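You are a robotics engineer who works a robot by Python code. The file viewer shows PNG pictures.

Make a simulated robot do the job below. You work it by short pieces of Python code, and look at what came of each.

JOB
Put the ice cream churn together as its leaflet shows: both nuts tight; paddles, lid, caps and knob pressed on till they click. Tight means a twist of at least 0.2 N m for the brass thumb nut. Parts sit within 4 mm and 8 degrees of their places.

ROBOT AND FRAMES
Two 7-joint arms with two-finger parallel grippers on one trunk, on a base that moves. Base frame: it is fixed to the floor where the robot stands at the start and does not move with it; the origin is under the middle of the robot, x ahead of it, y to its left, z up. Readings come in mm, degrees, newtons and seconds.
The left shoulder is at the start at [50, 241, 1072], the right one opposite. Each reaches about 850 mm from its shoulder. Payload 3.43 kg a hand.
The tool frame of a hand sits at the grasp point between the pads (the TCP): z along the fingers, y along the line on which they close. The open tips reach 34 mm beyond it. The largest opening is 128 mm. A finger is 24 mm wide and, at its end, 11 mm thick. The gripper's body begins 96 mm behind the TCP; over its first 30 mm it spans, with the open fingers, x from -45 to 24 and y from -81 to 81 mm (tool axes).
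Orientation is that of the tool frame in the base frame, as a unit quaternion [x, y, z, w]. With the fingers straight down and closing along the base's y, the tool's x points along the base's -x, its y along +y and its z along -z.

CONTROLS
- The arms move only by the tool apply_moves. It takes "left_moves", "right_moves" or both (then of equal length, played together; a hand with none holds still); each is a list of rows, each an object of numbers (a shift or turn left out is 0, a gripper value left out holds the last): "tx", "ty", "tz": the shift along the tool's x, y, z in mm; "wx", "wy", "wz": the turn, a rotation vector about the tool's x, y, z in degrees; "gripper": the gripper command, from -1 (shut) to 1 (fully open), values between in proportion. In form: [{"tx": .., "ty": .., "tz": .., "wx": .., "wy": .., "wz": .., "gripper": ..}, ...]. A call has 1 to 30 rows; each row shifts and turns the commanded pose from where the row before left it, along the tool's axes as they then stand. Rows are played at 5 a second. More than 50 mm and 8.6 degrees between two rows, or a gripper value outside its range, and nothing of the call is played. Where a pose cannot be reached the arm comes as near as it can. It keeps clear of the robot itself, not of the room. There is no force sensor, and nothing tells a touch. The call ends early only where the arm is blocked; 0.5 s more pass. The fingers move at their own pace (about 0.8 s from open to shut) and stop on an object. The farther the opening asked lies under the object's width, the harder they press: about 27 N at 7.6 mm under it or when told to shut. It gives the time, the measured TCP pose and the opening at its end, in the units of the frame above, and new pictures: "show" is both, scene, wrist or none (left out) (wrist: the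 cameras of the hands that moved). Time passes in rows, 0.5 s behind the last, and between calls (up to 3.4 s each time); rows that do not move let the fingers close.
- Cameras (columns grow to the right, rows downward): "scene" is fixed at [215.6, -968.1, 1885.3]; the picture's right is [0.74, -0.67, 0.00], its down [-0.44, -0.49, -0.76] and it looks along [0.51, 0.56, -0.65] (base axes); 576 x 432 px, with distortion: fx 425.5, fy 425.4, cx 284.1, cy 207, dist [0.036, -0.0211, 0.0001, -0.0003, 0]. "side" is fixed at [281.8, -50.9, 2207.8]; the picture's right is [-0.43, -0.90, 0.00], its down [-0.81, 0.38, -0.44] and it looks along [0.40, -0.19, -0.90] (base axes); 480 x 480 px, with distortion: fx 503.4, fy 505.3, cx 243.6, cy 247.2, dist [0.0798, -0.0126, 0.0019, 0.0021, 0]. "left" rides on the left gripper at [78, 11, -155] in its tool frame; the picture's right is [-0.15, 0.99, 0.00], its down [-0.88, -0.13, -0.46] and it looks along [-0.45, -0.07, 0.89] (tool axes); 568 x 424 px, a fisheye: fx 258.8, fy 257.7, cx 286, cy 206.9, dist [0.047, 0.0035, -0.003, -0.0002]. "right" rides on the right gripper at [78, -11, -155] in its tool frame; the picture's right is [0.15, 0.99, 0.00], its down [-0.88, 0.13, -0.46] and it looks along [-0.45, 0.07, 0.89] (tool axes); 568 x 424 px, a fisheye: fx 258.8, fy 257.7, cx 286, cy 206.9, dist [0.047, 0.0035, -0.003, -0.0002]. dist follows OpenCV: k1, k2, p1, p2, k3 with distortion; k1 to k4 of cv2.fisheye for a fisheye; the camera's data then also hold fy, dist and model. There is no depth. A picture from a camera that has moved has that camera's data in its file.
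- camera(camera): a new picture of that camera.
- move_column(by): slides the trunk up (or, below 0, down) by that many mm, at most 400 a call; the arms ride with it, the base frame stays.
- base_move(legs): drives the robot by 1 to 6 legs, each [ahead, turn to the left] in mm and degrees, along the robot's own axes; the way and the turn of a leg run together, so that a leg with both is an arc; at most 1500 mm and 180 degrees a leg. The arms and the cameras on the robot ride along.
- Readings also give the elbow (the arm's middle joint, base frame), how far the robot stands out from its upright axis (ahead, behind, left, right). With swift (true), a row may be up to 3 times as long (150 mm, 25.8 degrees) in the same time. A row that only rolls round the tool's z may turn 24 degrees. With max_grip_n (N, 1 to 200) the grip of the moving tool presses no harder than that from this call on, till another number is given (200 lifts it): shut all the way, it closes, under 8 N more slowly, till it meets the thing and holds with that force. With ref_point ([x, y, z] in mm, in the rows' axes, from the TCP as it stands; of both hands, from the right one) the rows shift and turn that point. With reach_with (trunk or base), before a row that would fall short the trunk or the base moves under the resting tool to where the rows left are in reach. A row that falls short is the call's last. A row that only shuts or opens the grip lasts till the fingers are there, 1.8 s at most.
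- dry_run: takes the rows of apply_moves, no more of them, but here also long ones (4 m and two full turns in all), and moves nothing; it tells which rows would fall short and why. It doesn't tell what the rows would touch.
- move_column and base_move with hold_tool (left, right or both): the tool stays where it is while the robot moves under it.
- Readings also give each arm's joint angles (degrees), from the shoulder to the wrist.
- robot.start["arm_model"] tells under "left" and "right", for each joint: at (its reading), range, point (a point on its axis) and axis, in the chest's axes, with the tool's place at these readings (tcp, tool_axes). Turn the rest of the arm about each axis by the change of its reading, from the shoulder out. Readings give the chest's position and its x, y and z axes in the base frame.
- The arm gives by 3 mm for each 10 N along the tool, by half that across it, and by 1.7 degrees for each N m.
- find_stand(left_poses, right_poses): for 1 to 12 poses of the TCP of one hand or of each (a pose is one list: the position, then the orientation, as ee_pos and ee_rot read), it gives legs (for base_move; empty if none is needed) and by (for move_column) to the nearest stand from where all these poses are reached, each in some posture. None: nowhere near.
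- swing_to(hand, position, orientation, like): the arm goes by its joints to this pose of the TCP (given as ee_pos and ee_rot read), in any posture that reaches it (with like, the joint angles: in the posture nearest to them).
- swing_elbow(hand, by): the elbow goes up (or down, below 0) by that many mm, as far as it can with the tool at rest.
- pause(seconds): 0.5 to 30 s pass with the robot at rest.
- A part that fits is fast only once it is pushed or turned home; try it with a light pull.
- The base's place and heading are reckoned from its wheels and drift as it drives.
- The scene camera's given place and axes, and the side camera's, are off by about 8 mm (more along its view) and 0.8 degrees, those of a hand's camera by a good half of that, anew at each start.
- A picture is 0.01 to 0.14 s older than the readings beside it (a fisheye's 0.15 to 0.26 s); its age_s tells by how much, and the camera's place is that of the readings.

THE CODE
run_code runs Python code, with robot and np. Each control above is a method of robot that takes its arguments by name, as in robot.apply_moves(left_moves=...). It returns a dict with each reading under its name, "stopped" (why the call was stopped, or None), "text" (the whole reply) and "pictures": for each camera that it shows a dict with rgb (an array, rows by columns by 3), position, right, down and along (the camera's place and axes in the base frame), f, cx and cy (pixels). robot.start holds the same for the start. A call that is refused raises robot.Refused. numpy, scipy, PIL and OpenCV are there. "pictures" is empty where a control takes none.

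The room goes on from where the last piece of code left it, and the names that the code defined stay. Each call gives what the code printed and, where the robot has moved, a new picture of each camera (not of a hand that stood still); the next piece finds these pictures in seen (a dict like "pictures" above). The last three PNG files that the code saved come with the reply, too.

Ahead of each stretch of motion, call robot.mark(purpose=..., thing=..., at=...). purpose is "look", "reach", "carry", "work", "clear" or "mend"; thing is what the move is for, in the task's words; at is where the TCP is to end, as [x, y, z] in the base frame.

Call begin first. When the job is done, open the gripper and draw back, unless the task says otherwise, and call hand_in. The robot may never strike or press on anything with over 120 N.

Request:
begin()

```text
The code runs in /workdir/runs/start0.
t: 0.0
left_ee_pos: [305.8, 5.8, 1190.1]
left_ee_rot: [-0.001, 1.0, -0.001, 0.001]
left_gripper_width: 128.0
left_joint angles: [132.5, 8.9, -73.6, 79.4, -48.5, 115.2, -93.4]
left_elbow: [271.8, 273.3, 1282.9]
right_ee_pos: [346.9, -371.5, 1232.0]
right_ee_rot: [-0.001, 1.0, 0.0, 0.0]
right_gripper_width: 128.2
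right_joint angles: [-3.9, 144.0, 27.3, 73.8, -37.5, 115.2, -167.7]
right_elbow: [86.8, -414.5, 1323.2]
trunk travel left (down, up): [-243.0, 158.0]
robot x, y, heading: [-2.8, -0.4, 0.3]
stands out: [392.0, 280.0, 336.0, 486.0]
chest position: [0.8, -1.1, 1072.4]
chest axes: [[1.0, 0.0, 0.0], [0.0, 1.0, 0.0], [0.0, 0.0, 1.0]]
at 0 s; pictures: scene, right, left, side
```

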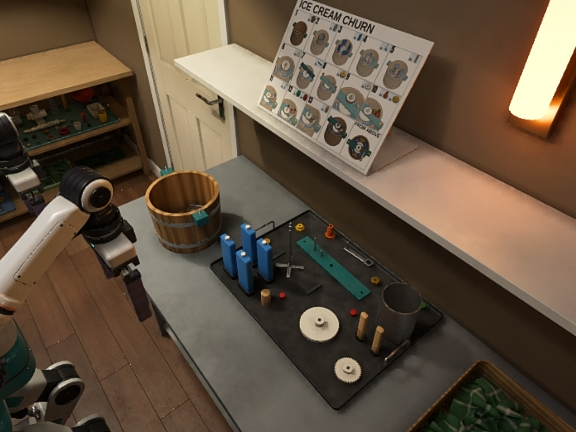

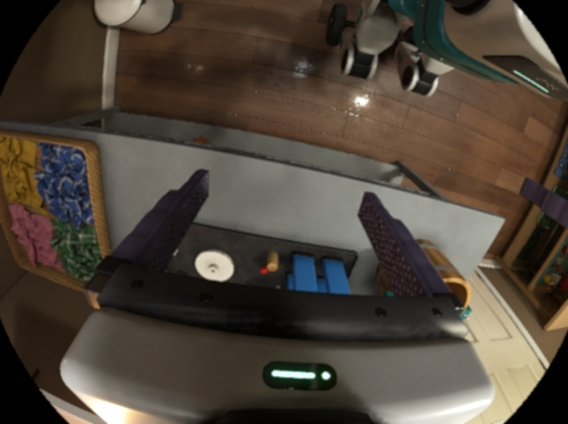

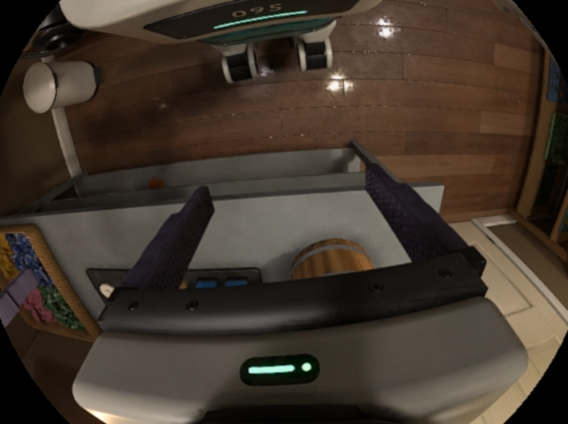

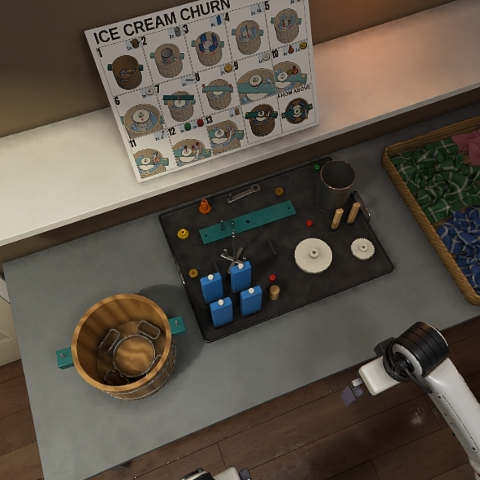

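```python
import cv2, json
from PIL import Image
print(robot.start.keys())
for k,v in robot.start.items():
    if k not in('pictures','text'): print(k,v)
P=robot.start['pictures']
for k,v in P.items():
    print(k,{a:b for a,b in v.items() if a!='rgb'})
def crop(p,box,s,name):
    im=Image.fromarray(p['rgb'] if isinstance(p,dict) else p).crop(box)
    im=im.resize((int(im.width*s),int(im.height*s)),Image.LANCZOS); im.save(name)
crop(P['side'],(70,0,330,190),5,'a.png')
crop(P['scene'],(250,0,440,180),6,'b.png')
crop(P['side'],(150,140,410,350),5,'c.png')
```

```text
dict_keys(['stopped', 'text', 't', 'left_ee_pos', 'left_ee_rot', 'left_gripper_width', 'left_joint angles', 'left_elbow', 'right_ee_pos', 'right_ee_rot', 'right_gripper_width', 'right_joint angles', 'right_elbow', 'trunk travel left (down, up)', 'robot x, y, heading', 'stands out', 'chest position', 'chest axes', 'pictures', 'arm_model'])
stopped None
t 0.0
left_ee_pos [305.8, 5.8, 1190.1]
left_ee_rot [-0.001, 1.0, -0.001, 0.001]
left_gripper_width 128.0
left_joint angles [132.5, 8.9, -73.6, 79.4, -48.5, 115.2, -93.4]
left_elbow [271.8, 273.3, 1282.9]
right_ee_pos [346.9, -371.5, 1232.0]
right_ee_rot [-0.001, 1.0, 0.0, 0.0]
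right_gripper_width 128.2
right_joint angles [-3.9, 144.0, 27.3, 73.8, -37.5, 115.2, -167.7]
right_elbow [86.8, -414.5, 1323.2]
trunk travel left (down, up) [-243.0, 158.0]
robot x, y, heading [-2.8, -0.4, 0.3]
stands out [392.0, 280.0, 336.0, 486.0]
chest position [0.8, -1.1, 1072.4]
chest axes [[1.0, 0.0, 0.0], [0.0, 1.0, 0.0], [0.0, 0.0, 1.0]]
arm_model {'left': {'at': [132.53, 8.94, -73.6, 79.37, -48.53, 115.16, -93.39], 'range': [[-66.0, 170.0], [-23.0, 147.0], [-147.0, 147.0], [2.0, 144.0], [-164.0, 164.0], [-115.0, 115.0], [-172.0, 172.0]], 'point': [[50.0, 176.7, 0.0], [50.0, 241.1, 0.0], [117.7, 255.6, 62.1], [274.0, 270.4, 213.2], [293.9, 190.2, 266.1], [305.0, 6.1, 353.2], [305.1, 6.0, 298.2]], 'axis': [[0.0, -1.0, 0.0], [-0.676, 0.0, 0.7369], [-0.7279, -0.1553, -0.6678], [0.6808, -0.2789, -0.6773], [-0.0547, 0.9027, -0.4267], [0.9982, 0.0607, 0.0006], [-0.0007, 0.0017, 1.0]], 'slides': [False, False, False, False, False, False, False], 'tcp': [305.2, 5.7, 117.2], 'tool_axes': [[-1.0, -0.0016, -0.0007], [-0.0016, 1.0, -0.0017], [0.0007, -0.0017, -1.0]]}, 'right': {'at': [-3.91, 144.01, 27.28, 73.8, -37.54, 115.16, -167.74], 'range': [[-66.0, 170.0], [-23.0, 147.0], [-147.0, 147.0], [2.0, 144.0], [-164.0, 164.0], [-115.0, 115.0], [-172.0, 172.0]], 'point': [[50.0, -176.8, 0.0], [50.0, -241.2, 0.0], [55.1, -295.8, 75.1], [85.2, -415.9, 254.4], [166.1, -410.8, 309.6], [346.6, -371.6, 396.3], [346.5, -371.5, 341.3]], 'axis': [[0.0, -1.0, 0.0], [-0.9977, 0.0, 0.0682], [0.0551, -0.5876, 0.8073], [-0.4217, 0.7192, 0.5523], [0.8845, 0.1922, 0.4251], [-0.2128, 0.9771, 0.0009], [-0.0003, 0.0009, -1.0]], 'slides': [False, False, False, False, False, False, False], 'tcp': [346.5, -371.4, 160.3], 'tool_axes': [[-1.0, -0.0004, 0.0003], [-0.0004, 1.0, 0.0009], [-0.0003, 0.0009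, -1.0]]}}
scene {'position': array([ 215.6, -968.1, 1885.3]), 'right': array([ 0.7448, -0.6673,  0.    ]), 'down': array([-0.4354, -0.486 , -0.7578]), 'along': array([ 0.5057,  0.5644, -0.6525]), 'f': 425.5, 'cx': 284.1, 'cy': 207.0, 'fy': 425.4, 'dist': array([ 0.036 , -0.0211,  0.0001, -0.0003,  0.    ]), 'model': 'radial', 'age_s': 0.067}
right {'position': array([ 269.3, -383.1, 1388.3]), 'right': array([-1.479e-01,  9.890e-01,  6.000e-04]), 'down': array([0.8804, 0.1313, 0.4557]), 'along': array([ 0.4507,  0.068 , -0.8901]), 'f': 258.8, 'cx': 286.0, 'cy': 206.9, 'fy': 257.7, 'dist': array([ 0.047 ,  0.0035, -0.003 , -0.0002]), 'model': 'fisheye', 'age_s': 0.238}
left {'position': array([ 227.8,   16.8, 1343.6]), 'right': array([ 1.455e-01,  9.894e-01, -5.000e-04]), 'down': array([ 0.8794, -0.1291,  0.4581]), 'along': array([ 0.4532, -0.0671, -0.8889]), 'f': 258.8, 'cx': 286.0, 'cy': 206.9, 'fy': 257.7, 'dist': array([ 0.047 ,  0.0035, -0.003 , -0.0002]), 'model': 'fisheye', 'age_s': 0.204}
side {'position': array([ 281.8,  -50.9, 2207.8]), 'right': array([-0.4277, -0.9039,  0.    ]), 'down': array([-0.812 ,  0.3842, -0.4395]), 'along': array([ 0.3972, -0.1879, -0.8983]), 'f': 503.4, 'cx': 243.6, 'cy': 247.2, 'fy': 505.3, 'dist': array([ 0.0798, -0.0126,  0.0019,  0.0021,  0.    ]), 'model': 'radial', 'age_s': 0.084}
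at 0 s; pictures: a.png, b.png, c.png
```

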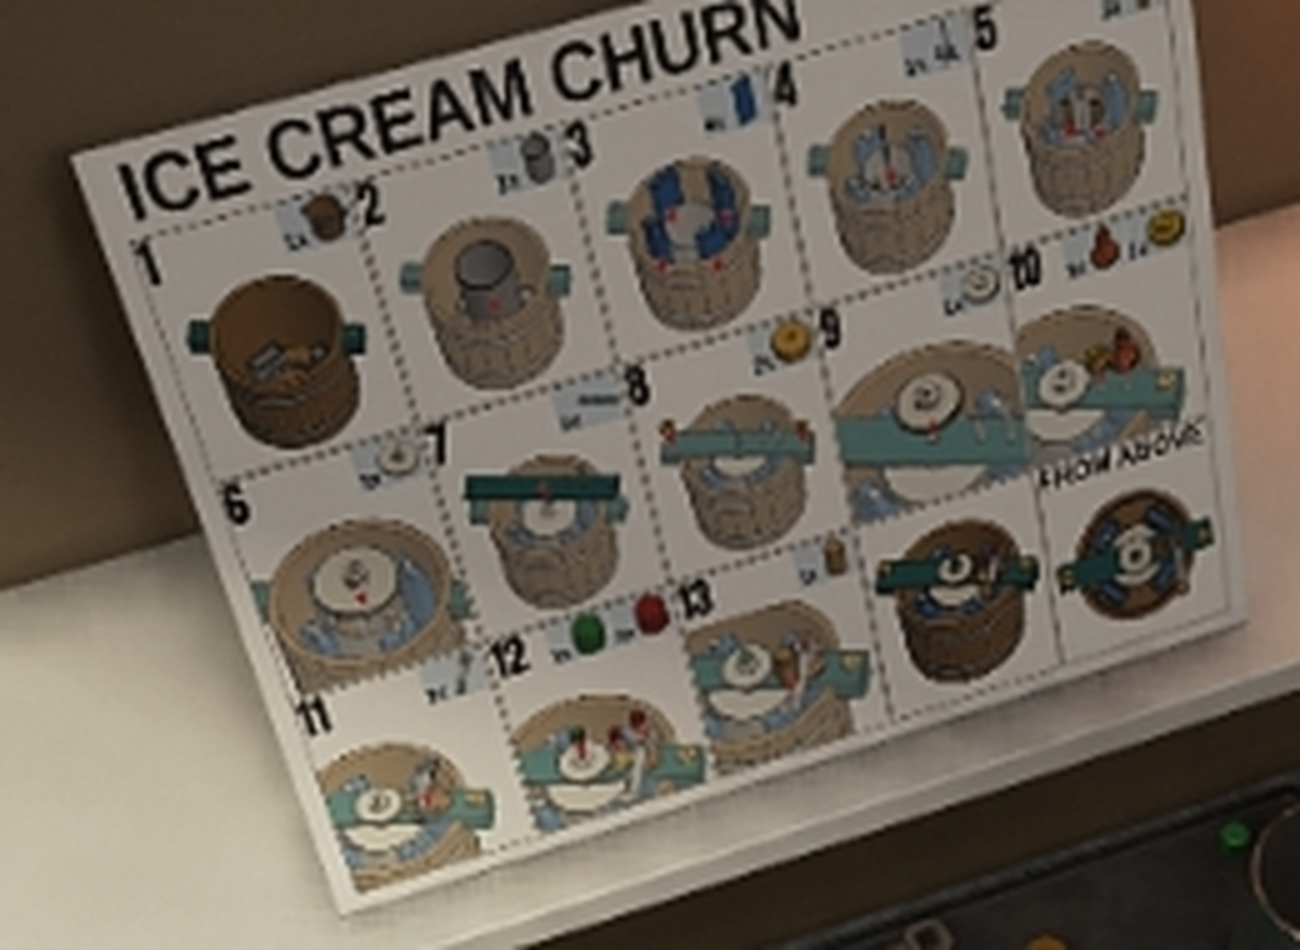

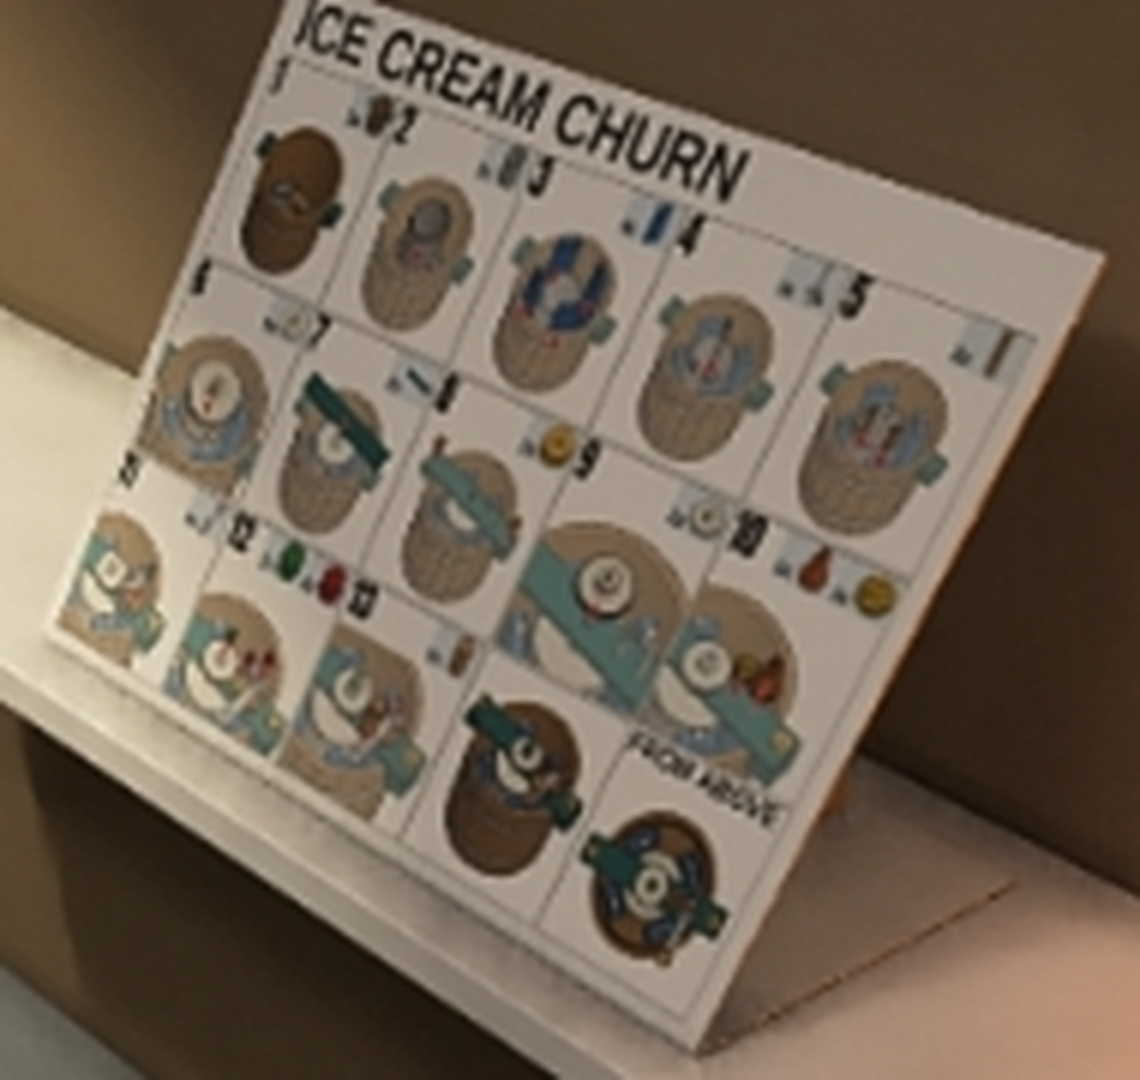

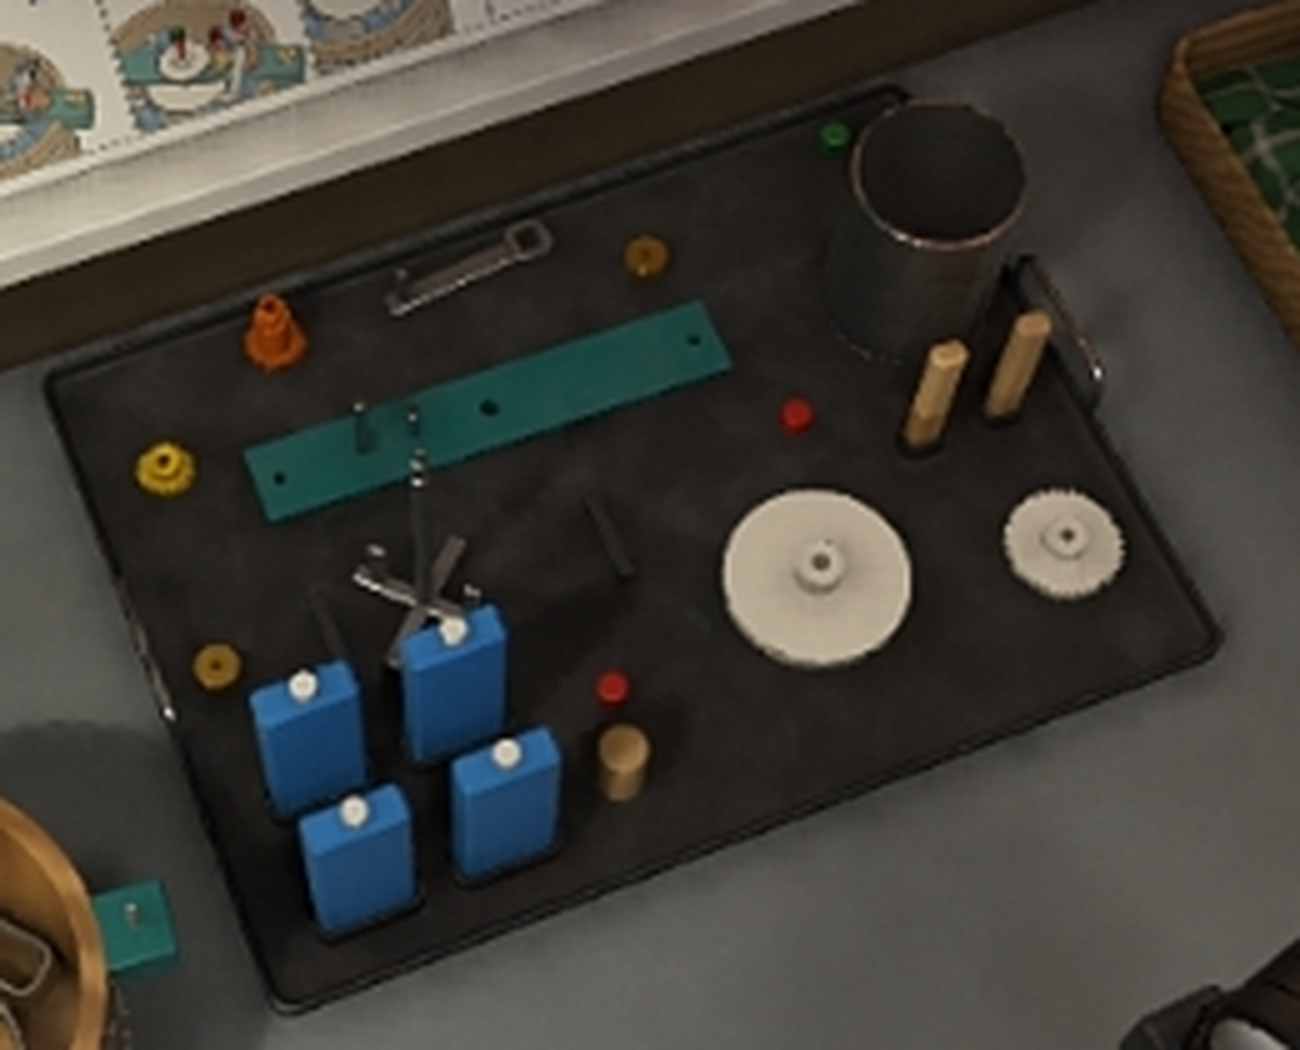

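```python
crop(P['scene'],(200,200,450,415),5,'a.png')
crop(P['side'],(45,280,200,410),8,'b.png')
crop(P['scene'],(135,155,245,265),9,'c.png')
```

```text
at 0 s; pictures: a.png, b.png, c.png
```

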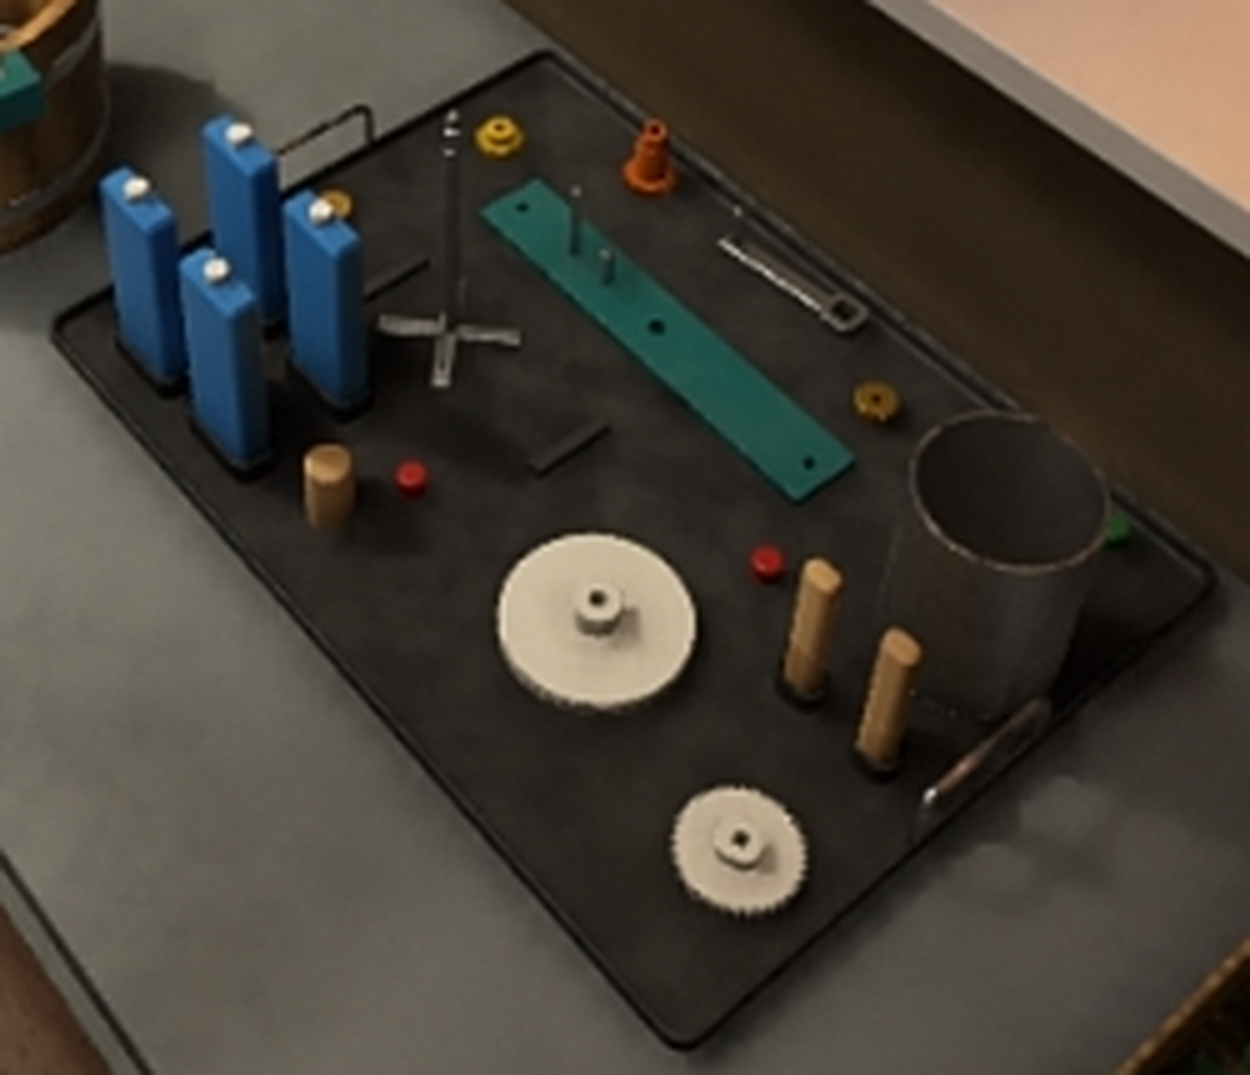

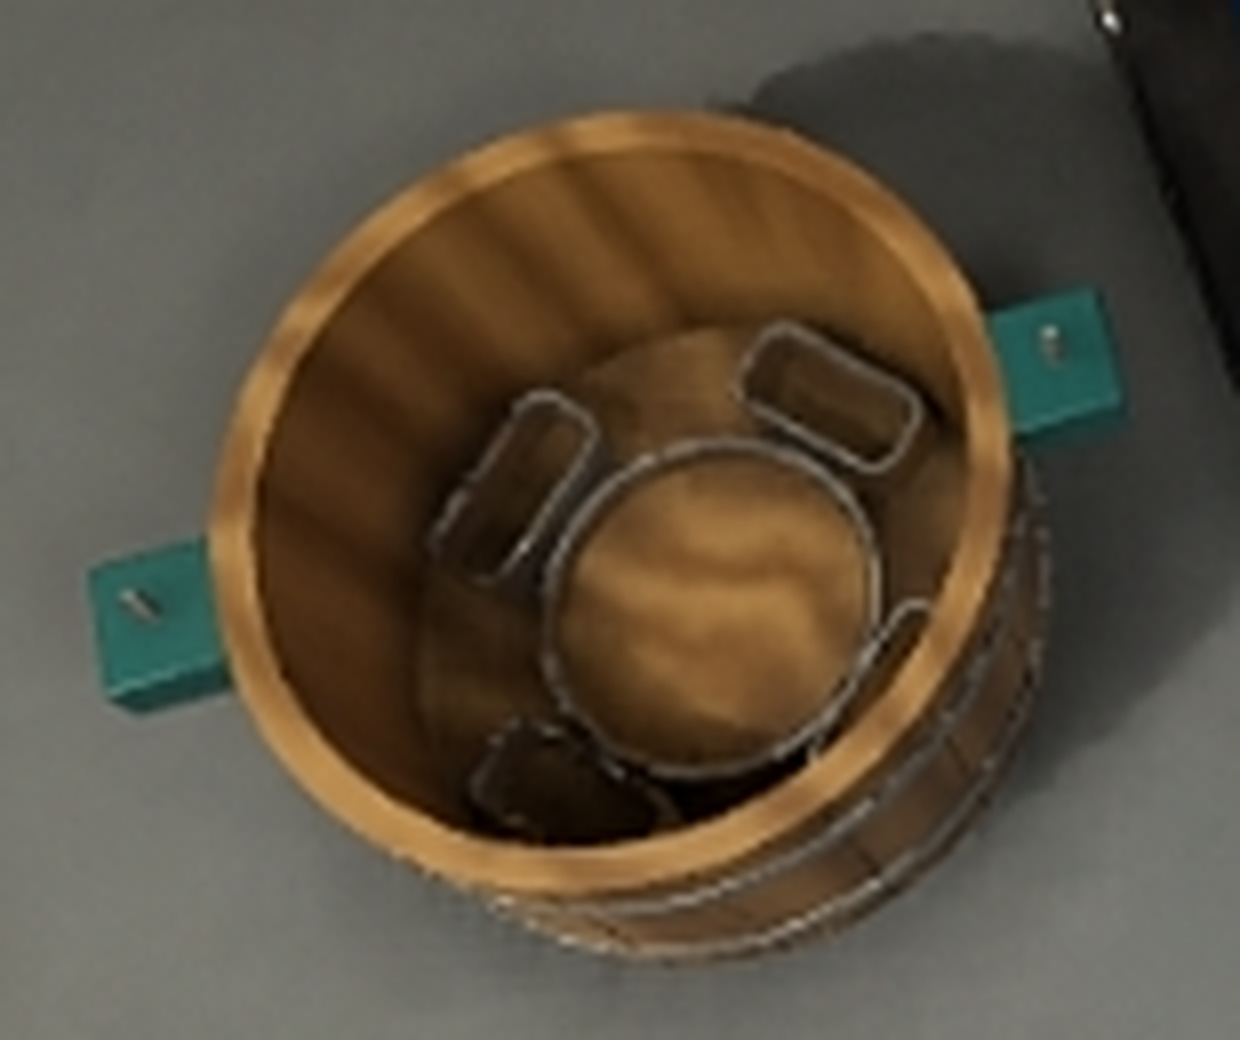

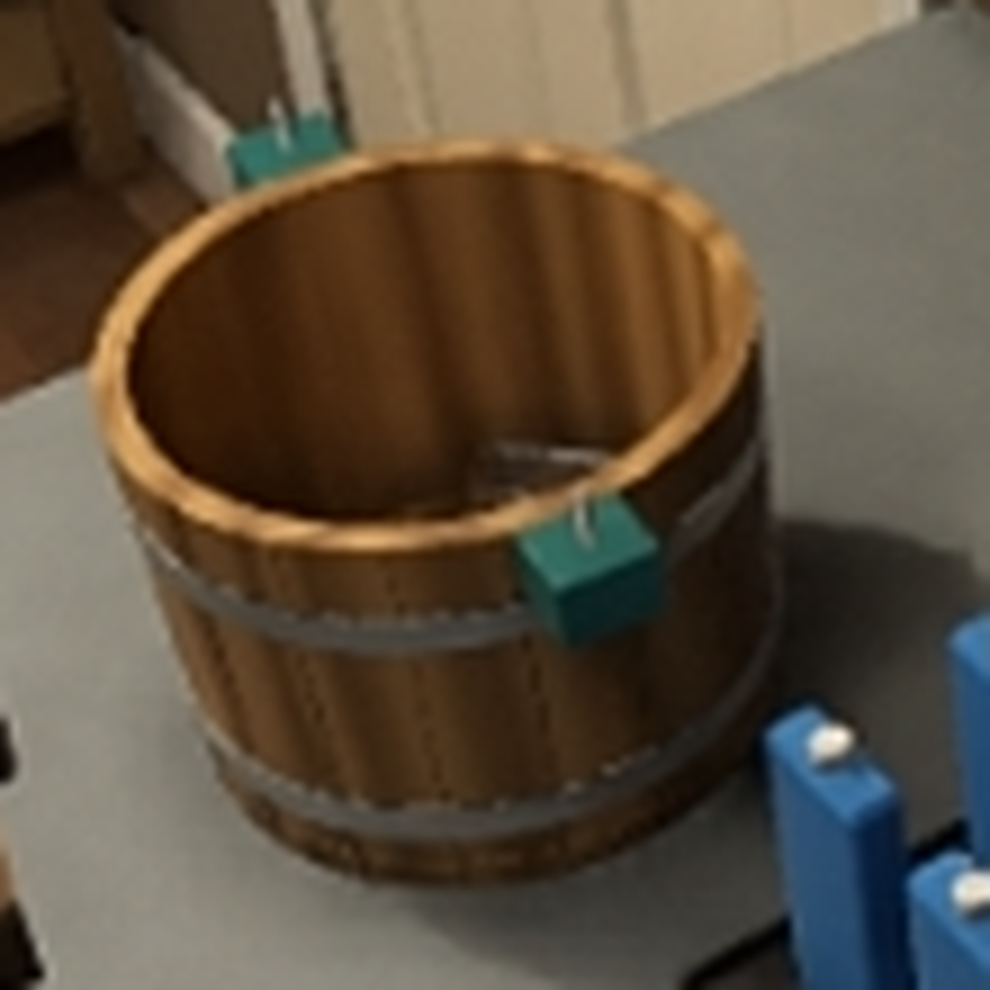

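```python
from scipy.spatial.transform import Rotation as Rot
from scipy.optimize import least_squares
from PIL import ImageDraw
np.set_printoptions(precision=1,suppress=True,linewidth=160)
def Kof(p): return np.array([[p['f'],0,p['cx']],[0,p['fy'],p['cy']],[0,0,1.]])
def Rof(p):
    M=np.array([p['right'],p['down'],p['along']],float).T
    U,_,Vt=np.linalg.svd(M); return U@Vt
def ray(p,uv):
    uv=np.array(uv,float).reshape(-1,1,2)
    if p['model']=='fisheye':
        x=(uv[:,0,0]-p['cx'])/p['f']; y=(uv[:,0,1]-p['cy'])/p['fy']
        td=np.hypot(x,y); t=td.copy(); k=p['dist']
        for _ in range(20):
            t=td/(1+k[0]*t**2+k[1]*t**4+k[2]*t**6+k[3]*t**8)
        s=np.sin(t)/np.maximum(td,1e-9)
        d=np.c_[x*s,y*s,np.cos(t)]
    else:
        n=cv2.undistortPoints(uv,Kof(p),np.array(p['dist'],float))[:,0]
        d=np.c_[n,np.ones(len(n))]
    d=d@Rof(p).T; d/=np.linalg.norm(d,axis=1)[:,None]
    return d[0] if len(d)==1 else d
def proj(p,X):
    X=np.array(X,float); one=X.ndim==1; X=X.reshape(-1,3)
    c=(X-p['position'])@Rof(p); k=p['dist']
    if p['model']=='fisheye':
        r=np.hypot(c[:,0],c[:,1]); t=np.arctan2(r,c[:,2])
        td=t*(1+k[0]*t**2+k[1]*t**4+k[2]*t**6+k[3]*t**8)
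        s=td/np.maximum(r,1e-9); x=c[:,0]*s; y=c[:,1]*s
    else:
        a=c[:,0]/c[:,2]; b=c[:,1]/c[:,2]; r2=a*a+b*b; g=1+k[0]*r2+k[1]*r2**2+k[4]*r2**3
        x=a*g+2*k[2]*a*b+k[3]*(r2+2*a*a); y=b*g+k[2]*(r2+2*b*b)+2*k[3]*a*b
    o=np.c_[x*p['f']+p['cx'],y*p['fy']+p['cy']]
    return o[0] if one else o
def onz(p,uv,z):
    d=ray(p,uv); 
    if d.ndim==1: return p['position']+d*(z-p['position'][2])/d[2]
    return p['position']+d*((z-p['position'][2])/d[:,2])[:,None]
def tri(obs):
    A=np.zeros((3,3)); b=np.zeros(3)
    for p,uv in obs:
        d=ray(p,uv); M=np.eye(3)-np.outer(d,d); A+=M; b+=M@p['position']
    X=np.linalg.solve(A,b)
    return X,np.array([np.linalg.norm(np.cross(X-p['position'],ray(p,uv))) for p,uv in obs])
def uc(pt,o,s): return (o[0]+(pt[0]+.5)/s-.5,o[1]+(pt[1]+.5)/s-.5)
S=lambda x,y:uc((x,y),(150,140),5)
C=lambda x,y:uc((x,y),(200,200),5)
pairs={'bh_mid':(S(489,408),C(656,326)),'bh_L':(S(279,478),C(521,207)),'bh_R':(S(693,341),C(809,462)),
'pin1top':(S(359,406),C(576,189)),'pin2top':(S(412,414),C(605,251)),
'yellow':(S(164,460),C(499,127)),'orange':(S(270,302),C(654,129)),'nutR':(S(646,255),C(876,399)),'nutL':(S(216,665),C(334,203)),
'red1':(S(796,412),C(767,560)),'red2':(S(612,685),C(411,475)),'knob':(S(624,746),C(329,462)),'lid':(S(821,562),C(597,598)),'gear':(S(1067,535),C(740,838)),
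'pad1':(S(949,353),C(822,573)),'pad2':(S(1033,323),C(901,643)),'can':(S(940,173),C(1010,490)),'shaft':(S(419,455),C(453,114)),
'iceFL':(S(303,684),C(239,131)),'iceFR':(S(454,628),C(321,209)),'iceNL':(S(354,809),C(137,186)),'iceNR':(S(506,751),C(217,268)),
'crankhole':(S(528,241),C(843,311)),'crankpin':(S(401,274),C(738,211)),'green':(S(835,134),C(1112,526)),
'trayFL':(S(48,380),C(545,52)),'trayNR':(S(1222,640),C(682,1048)),'trayNL':(S(282,1012),C(52,330)),
'studL':(uc((128,596),(45,280),8),uc((275,103),(135,155),9)),'studR':(uc((1050,332),(45,280),8),uc((580,492),(135,155),9)),
'studLb':(uc((152,612),(45,280),8),uc((286,146),(135,155),9)),'studRb':(uc((1053,358),(45,280),8),uc((588,542),(135,155),9)),
'leafTR':((311.5,-5),(250+1105/6,255/6)),
'leafBR':(uc((1245,620),(70,0),5),uc((697,1050),(250,0),6)),'leafBL':(uc((343,912),(70,0),5),uc((45,637),(250,0),6)),
}
T0={}
for k,(a,b) in pairs.items():
    X,e=tri([(P['side'],a),(P['scene'],b)]); T0[k]=X; print(k,X,e)
```

```text
bh_mid [ 951.7 -382.2  845.4] [7.4 7.4]
bh_L [ 962.  -245.8  845.5] [7.9 7.9]
bh_R [ 942.  -518.7  843.2] [6.8 6.8]
pin1top [ 956.9 -299.1  904.7] [6.8 6.8]
pin2top [ 953.8 -331.5  874.2] [7.2 7.2]
yellow [ 997.2 -186.2  857.2] [7.9 7.9]
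orange [1052.4 -282.1  888.5] [8.6 8.6]
nutR [1006.1 -517.8  850.8] [7.3 7.3]
nutL [ 862.7 -163.4  853.1] [6.8 6.8]
red1 [ 867.  -550.6  847.9] [7.7 7.7]
red2 [ 753.1 -367.4  848.5] [8. 8.]
knob [ 705.1 -348.8  883.8] [7.7 7.7]
lid [ 765.7 -510.2  864. ] [7.3 7.3]
gear [ 724.2 -655.5  850.5] [7.1 7.1]
pad1 [ 822.6 -613.5  943. ] [7. 7.]
pad2 [ 819.9 -667.4  942.6] [6.6 6.6]
can [ 918.2 -656.4  971.5] [6.5 6.5]
shaft [ 851.8 -291.9 1030.6] [5.7 5.7]
iceFL [ 771.4 -188.1  995.5] [7.1 7.1]
iceFR [ 766.4 -272.6  995.1] [7.3 7.3]
iceNL [ 697.7 -184.4  994.3] [7.3 7.3]
iceNR [ 693.2 -267.9  993.2] [7.4 7.4]
crankhole [1049.3 -455.8  848.2] [6.9 6.9]
crankpin [1045.  -365.9  876. ] [7.5 7.5]
green [1036.  -670.   849.1] [7.7 7.7]
trayFL [1084.2 -143.5  848.9] [7.4 7.4]
trayNR [ 628.8 -705.7  840.1] [8.6 8.6]
trayNL [ 661.7 -117.9  837.4] [7.5 7.5]
studL [ 725.8  207.7 1032. ] [8.8 8.8]
studR [ 685.3  -62.5 1031.4] [7.5 7.5]
studLb [ 726.   207.1 1011.8] [8.7 8.7]
studRb [ 685.9  -60.6 1006.8] [7.4 7.4]
leafTR [ 993.  -528.  1569.4] [14.8 14.8]
leafBR [ 873.8 -514.8 1317.5] [5.2 5.2]
leafBL [ 897.3 -100.4 1320.2] [6.6 6.6]
at 0 s; pictures: none, as the robot has not moved
```

```python
crop(P['side'],(0,0,480,480),2.5,'a.png')
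crop(P['scene'],(0,0,576,432),2.5,'b.png')
crop(P['right'],(0,0,568,424),2.5,'c.png')
```

```text
at 0 s; pictures: a.png, b.png, c.png
```

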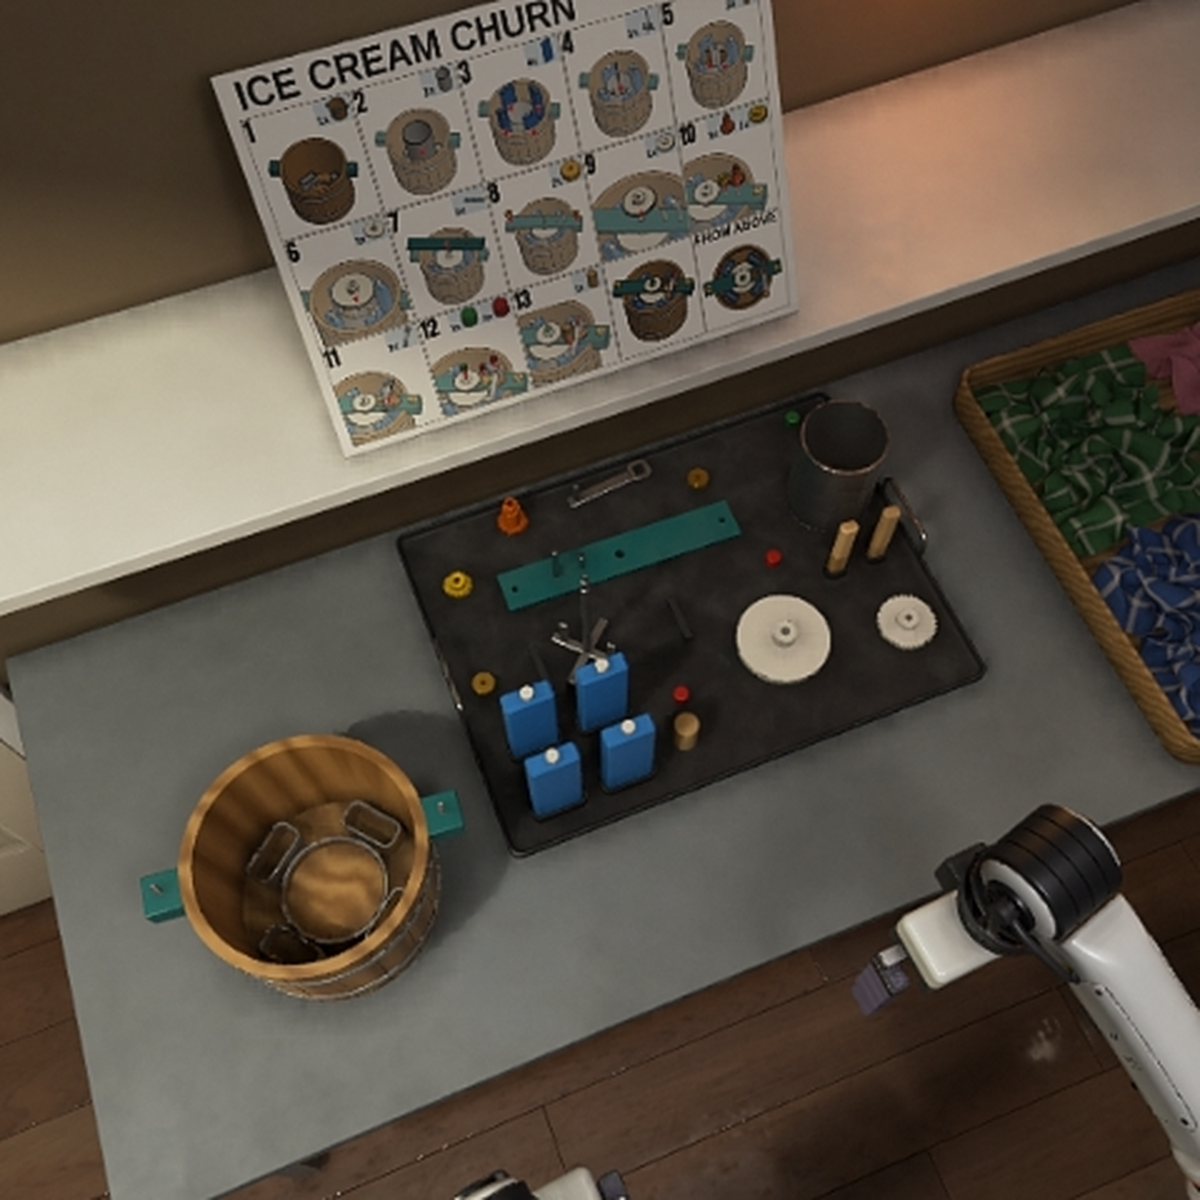

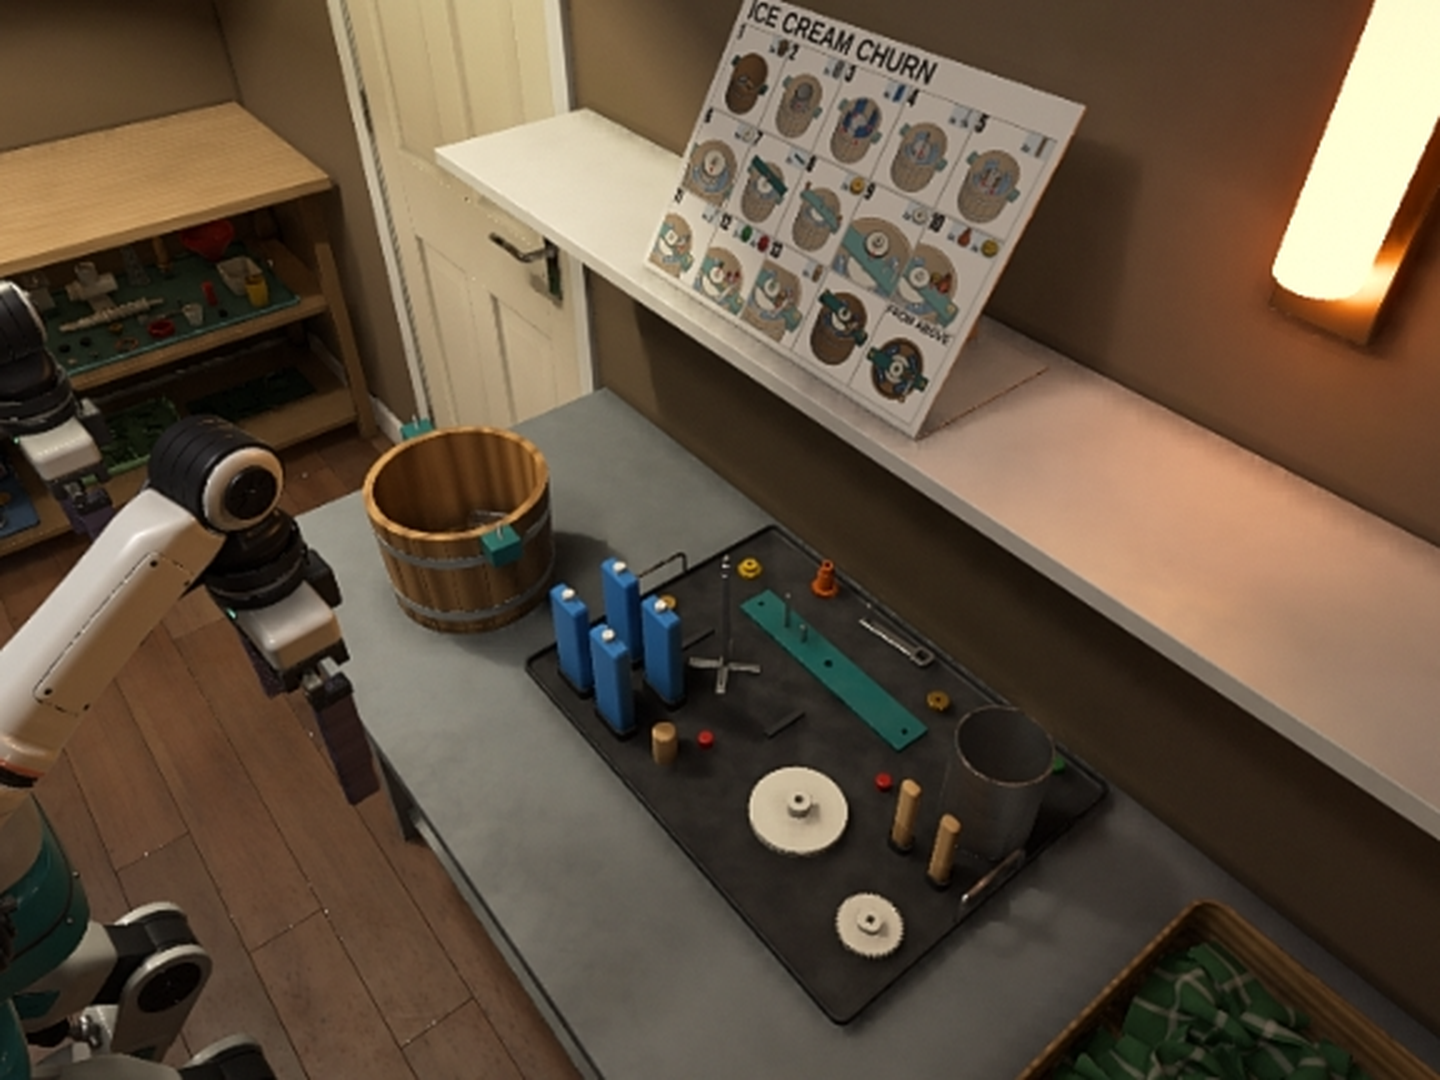

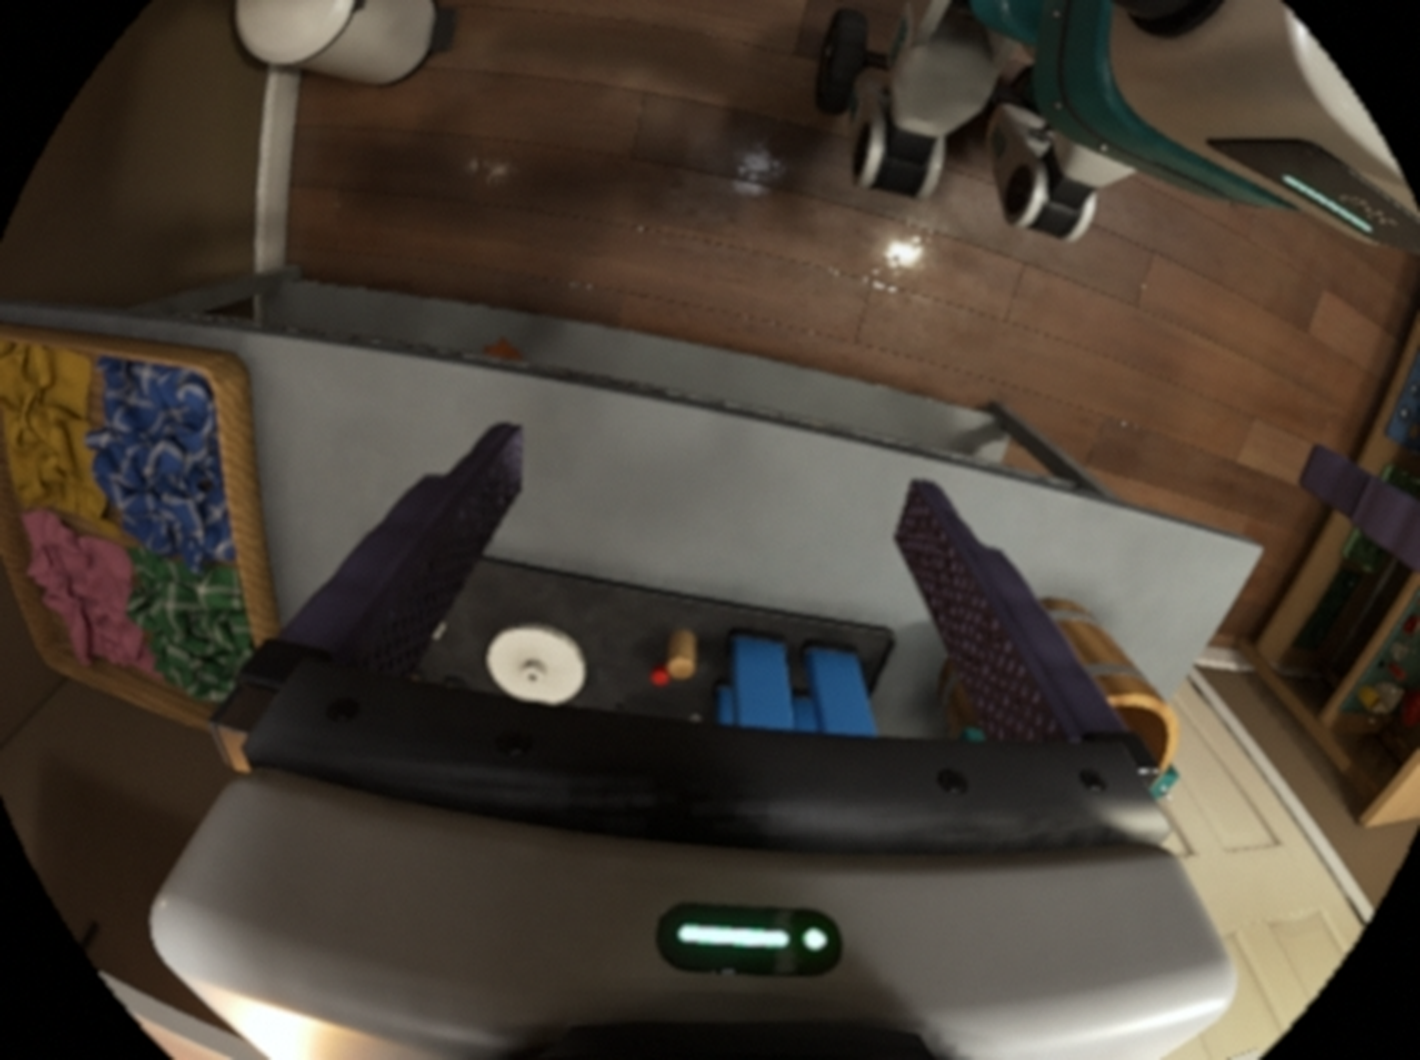

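```python
U=lambda x,y:uc((x,y),(0,0),2.5)
for pt in [(210,1198),(900,922),(1198,800),(8,660),(110,1198),(400,530)]: print('table',onz(P['side'],U(*pt),832))
for pt in [(5,598),(600,410),(1198,205),(5,345),(1100,20)]: print('shelf',onz(P['side'],U(*pt),1317))
for pt in [(437,150),(585,110),(1438,812)]: print('shelf sc',onz(P['scene'],U(*pt),1317))
for pt in [(600,1078),(370,735),(605,390)]: print('table sc',onz(P['scene'],U(*pt),832))
for pt in [(1260,548),(700,408),(250,335)]: print('table r',onz(P['right'],U(*pt),832))
print(tri([(P['right'],U(1050,238)),(P['left'],(316,69))]))
print(tri([(P['right'],U(897,195)),(P['left'],(241,82))]))
print(tri([(P['right'],U(1260,548)),(P['left'],(444,185))]))
print(tri([(P['right'],U(992,405)),(P['left'],(352,143))]))
print(tri([(P['right'],U(290,280)),(P['left'],(82,173))]))
print([m for m in dir(robot) if not m.startswith('_')])
```

```text
table [491.4 282.4 832. ]
table [ 428.5 -466.5  832. ]
table [ 407.3 -836.1  832. ]
table [1146.1  326.7  832. ]
table [534.2 368.8 832. ]
table [1115.2 -153.1  832. ]
shelf [ 895.  183. 1317.]
shelf [ 858.5 -314.4 1317. ]
shelf [ 825.6 -901.1 1317. ]
shelf [1137.4  123.3 1317. ]
shelf [1064.3 -958.  1317. ]
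shelf sc [ 890.2  341.5 1317. ]
shelf sc [1130.   328.8 1317. ]
shelf sc [ 804.1 -980.3 1317. ]
table sc [ 418.1 -586.3  832. ]
table sc [450.6 -81.4 832. ]
table sc [1124.   325.8  832. ]
table r [492.  343.3 832. ]
table r [ 443.1 -371.   832. ]
table r [ 416.2 -829.2  832. ]
(array([197.8, 122.9, 430.6]), array([4.4, 4.4]))
(array([ 199.6, -132.2,  437.1]), array([0.5, 0.5]))
(array([501.4, 378.9, 803.6]), array([1.9, 1.9]))
(array([582.6, 322. ,  -4.9]), array([0.6, 0.6]))
(array([  466.7, -1307. ,    77.4]), array([15.2, 15.2]))
['Refused', 'start']
at 0 s; pictures: none, as the robot has not moved
```

```python
def cropg(p,box,s,name,g=1.0):
    a=(p['rgb'] if isinstance(p,dict) else p)
    a=(255*(a/255.)**g).astype(np.uint8)
    crop(a,box,s,name)
cropg(P['left'],(0,0,568,260),2.8,'a.png',0.6)
cropg(P['right'],(280,0,568,230),5,'b.png',0.6)
cropg(P['scene'],(0,230,260,432),5,'c.png',0.6)
AM=robot.start['arm_model']
def fk(side,q,full=False):
    m=AM[side]; R=np.eye(3); t=np.zeros(3); pts=[]; axs=[]
    for i in range(7):
        a=np.array(m['axis'][i],float); a/=np.linalg.norm(a); p=np.array(m['point'][i],float)
        pts.append(R@p+t); axs.append(R@a)
        Ri=Rot.from_rotvec(a*np.radians(q[i]-m['at'][i])).as_matrix()
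        t=R@(p-Ri@p)+t; R=R@Ri
    X=R@np.array(m['tcp'])+t; Rt=R@np.array(m['tool_axes']).T
    return (X,Rt,np.array(pts),np.array(axs)) if full else (X,Rt)
X,Rt,pts,axs=fk('right',[0,0,0,0,0,0,0],True); print(X,Rt,pts,axs,sep='\n')
```

```text
[  50.1 -241.4 -846. ]
[[-1.  0. -0.]
 [ 0.  1. -0.]
 [ 0. -0. -1.]]
[[  50.  -176.8    0. ]
 [  50.  -241.2    0. ]
 [  50.  -241.3  -93. ]
 [  70.  -241.2 -310. ]
 [  49.9 -241.3 -406. ]
 [  50.  -241.3 -610. ]
 [  50.  -241.3 -665. ]]
[[ 0. -1.  0.]
 [-1.  0.  0.]
 [-0. -0. -1.]
 [-0. -1.  0.]
 [-0. -0. -1.]
 [-0. -1.  0.]
 [-0. -0. -1.]]
at 0 s; pictures: a.png, b.png, c.png
```

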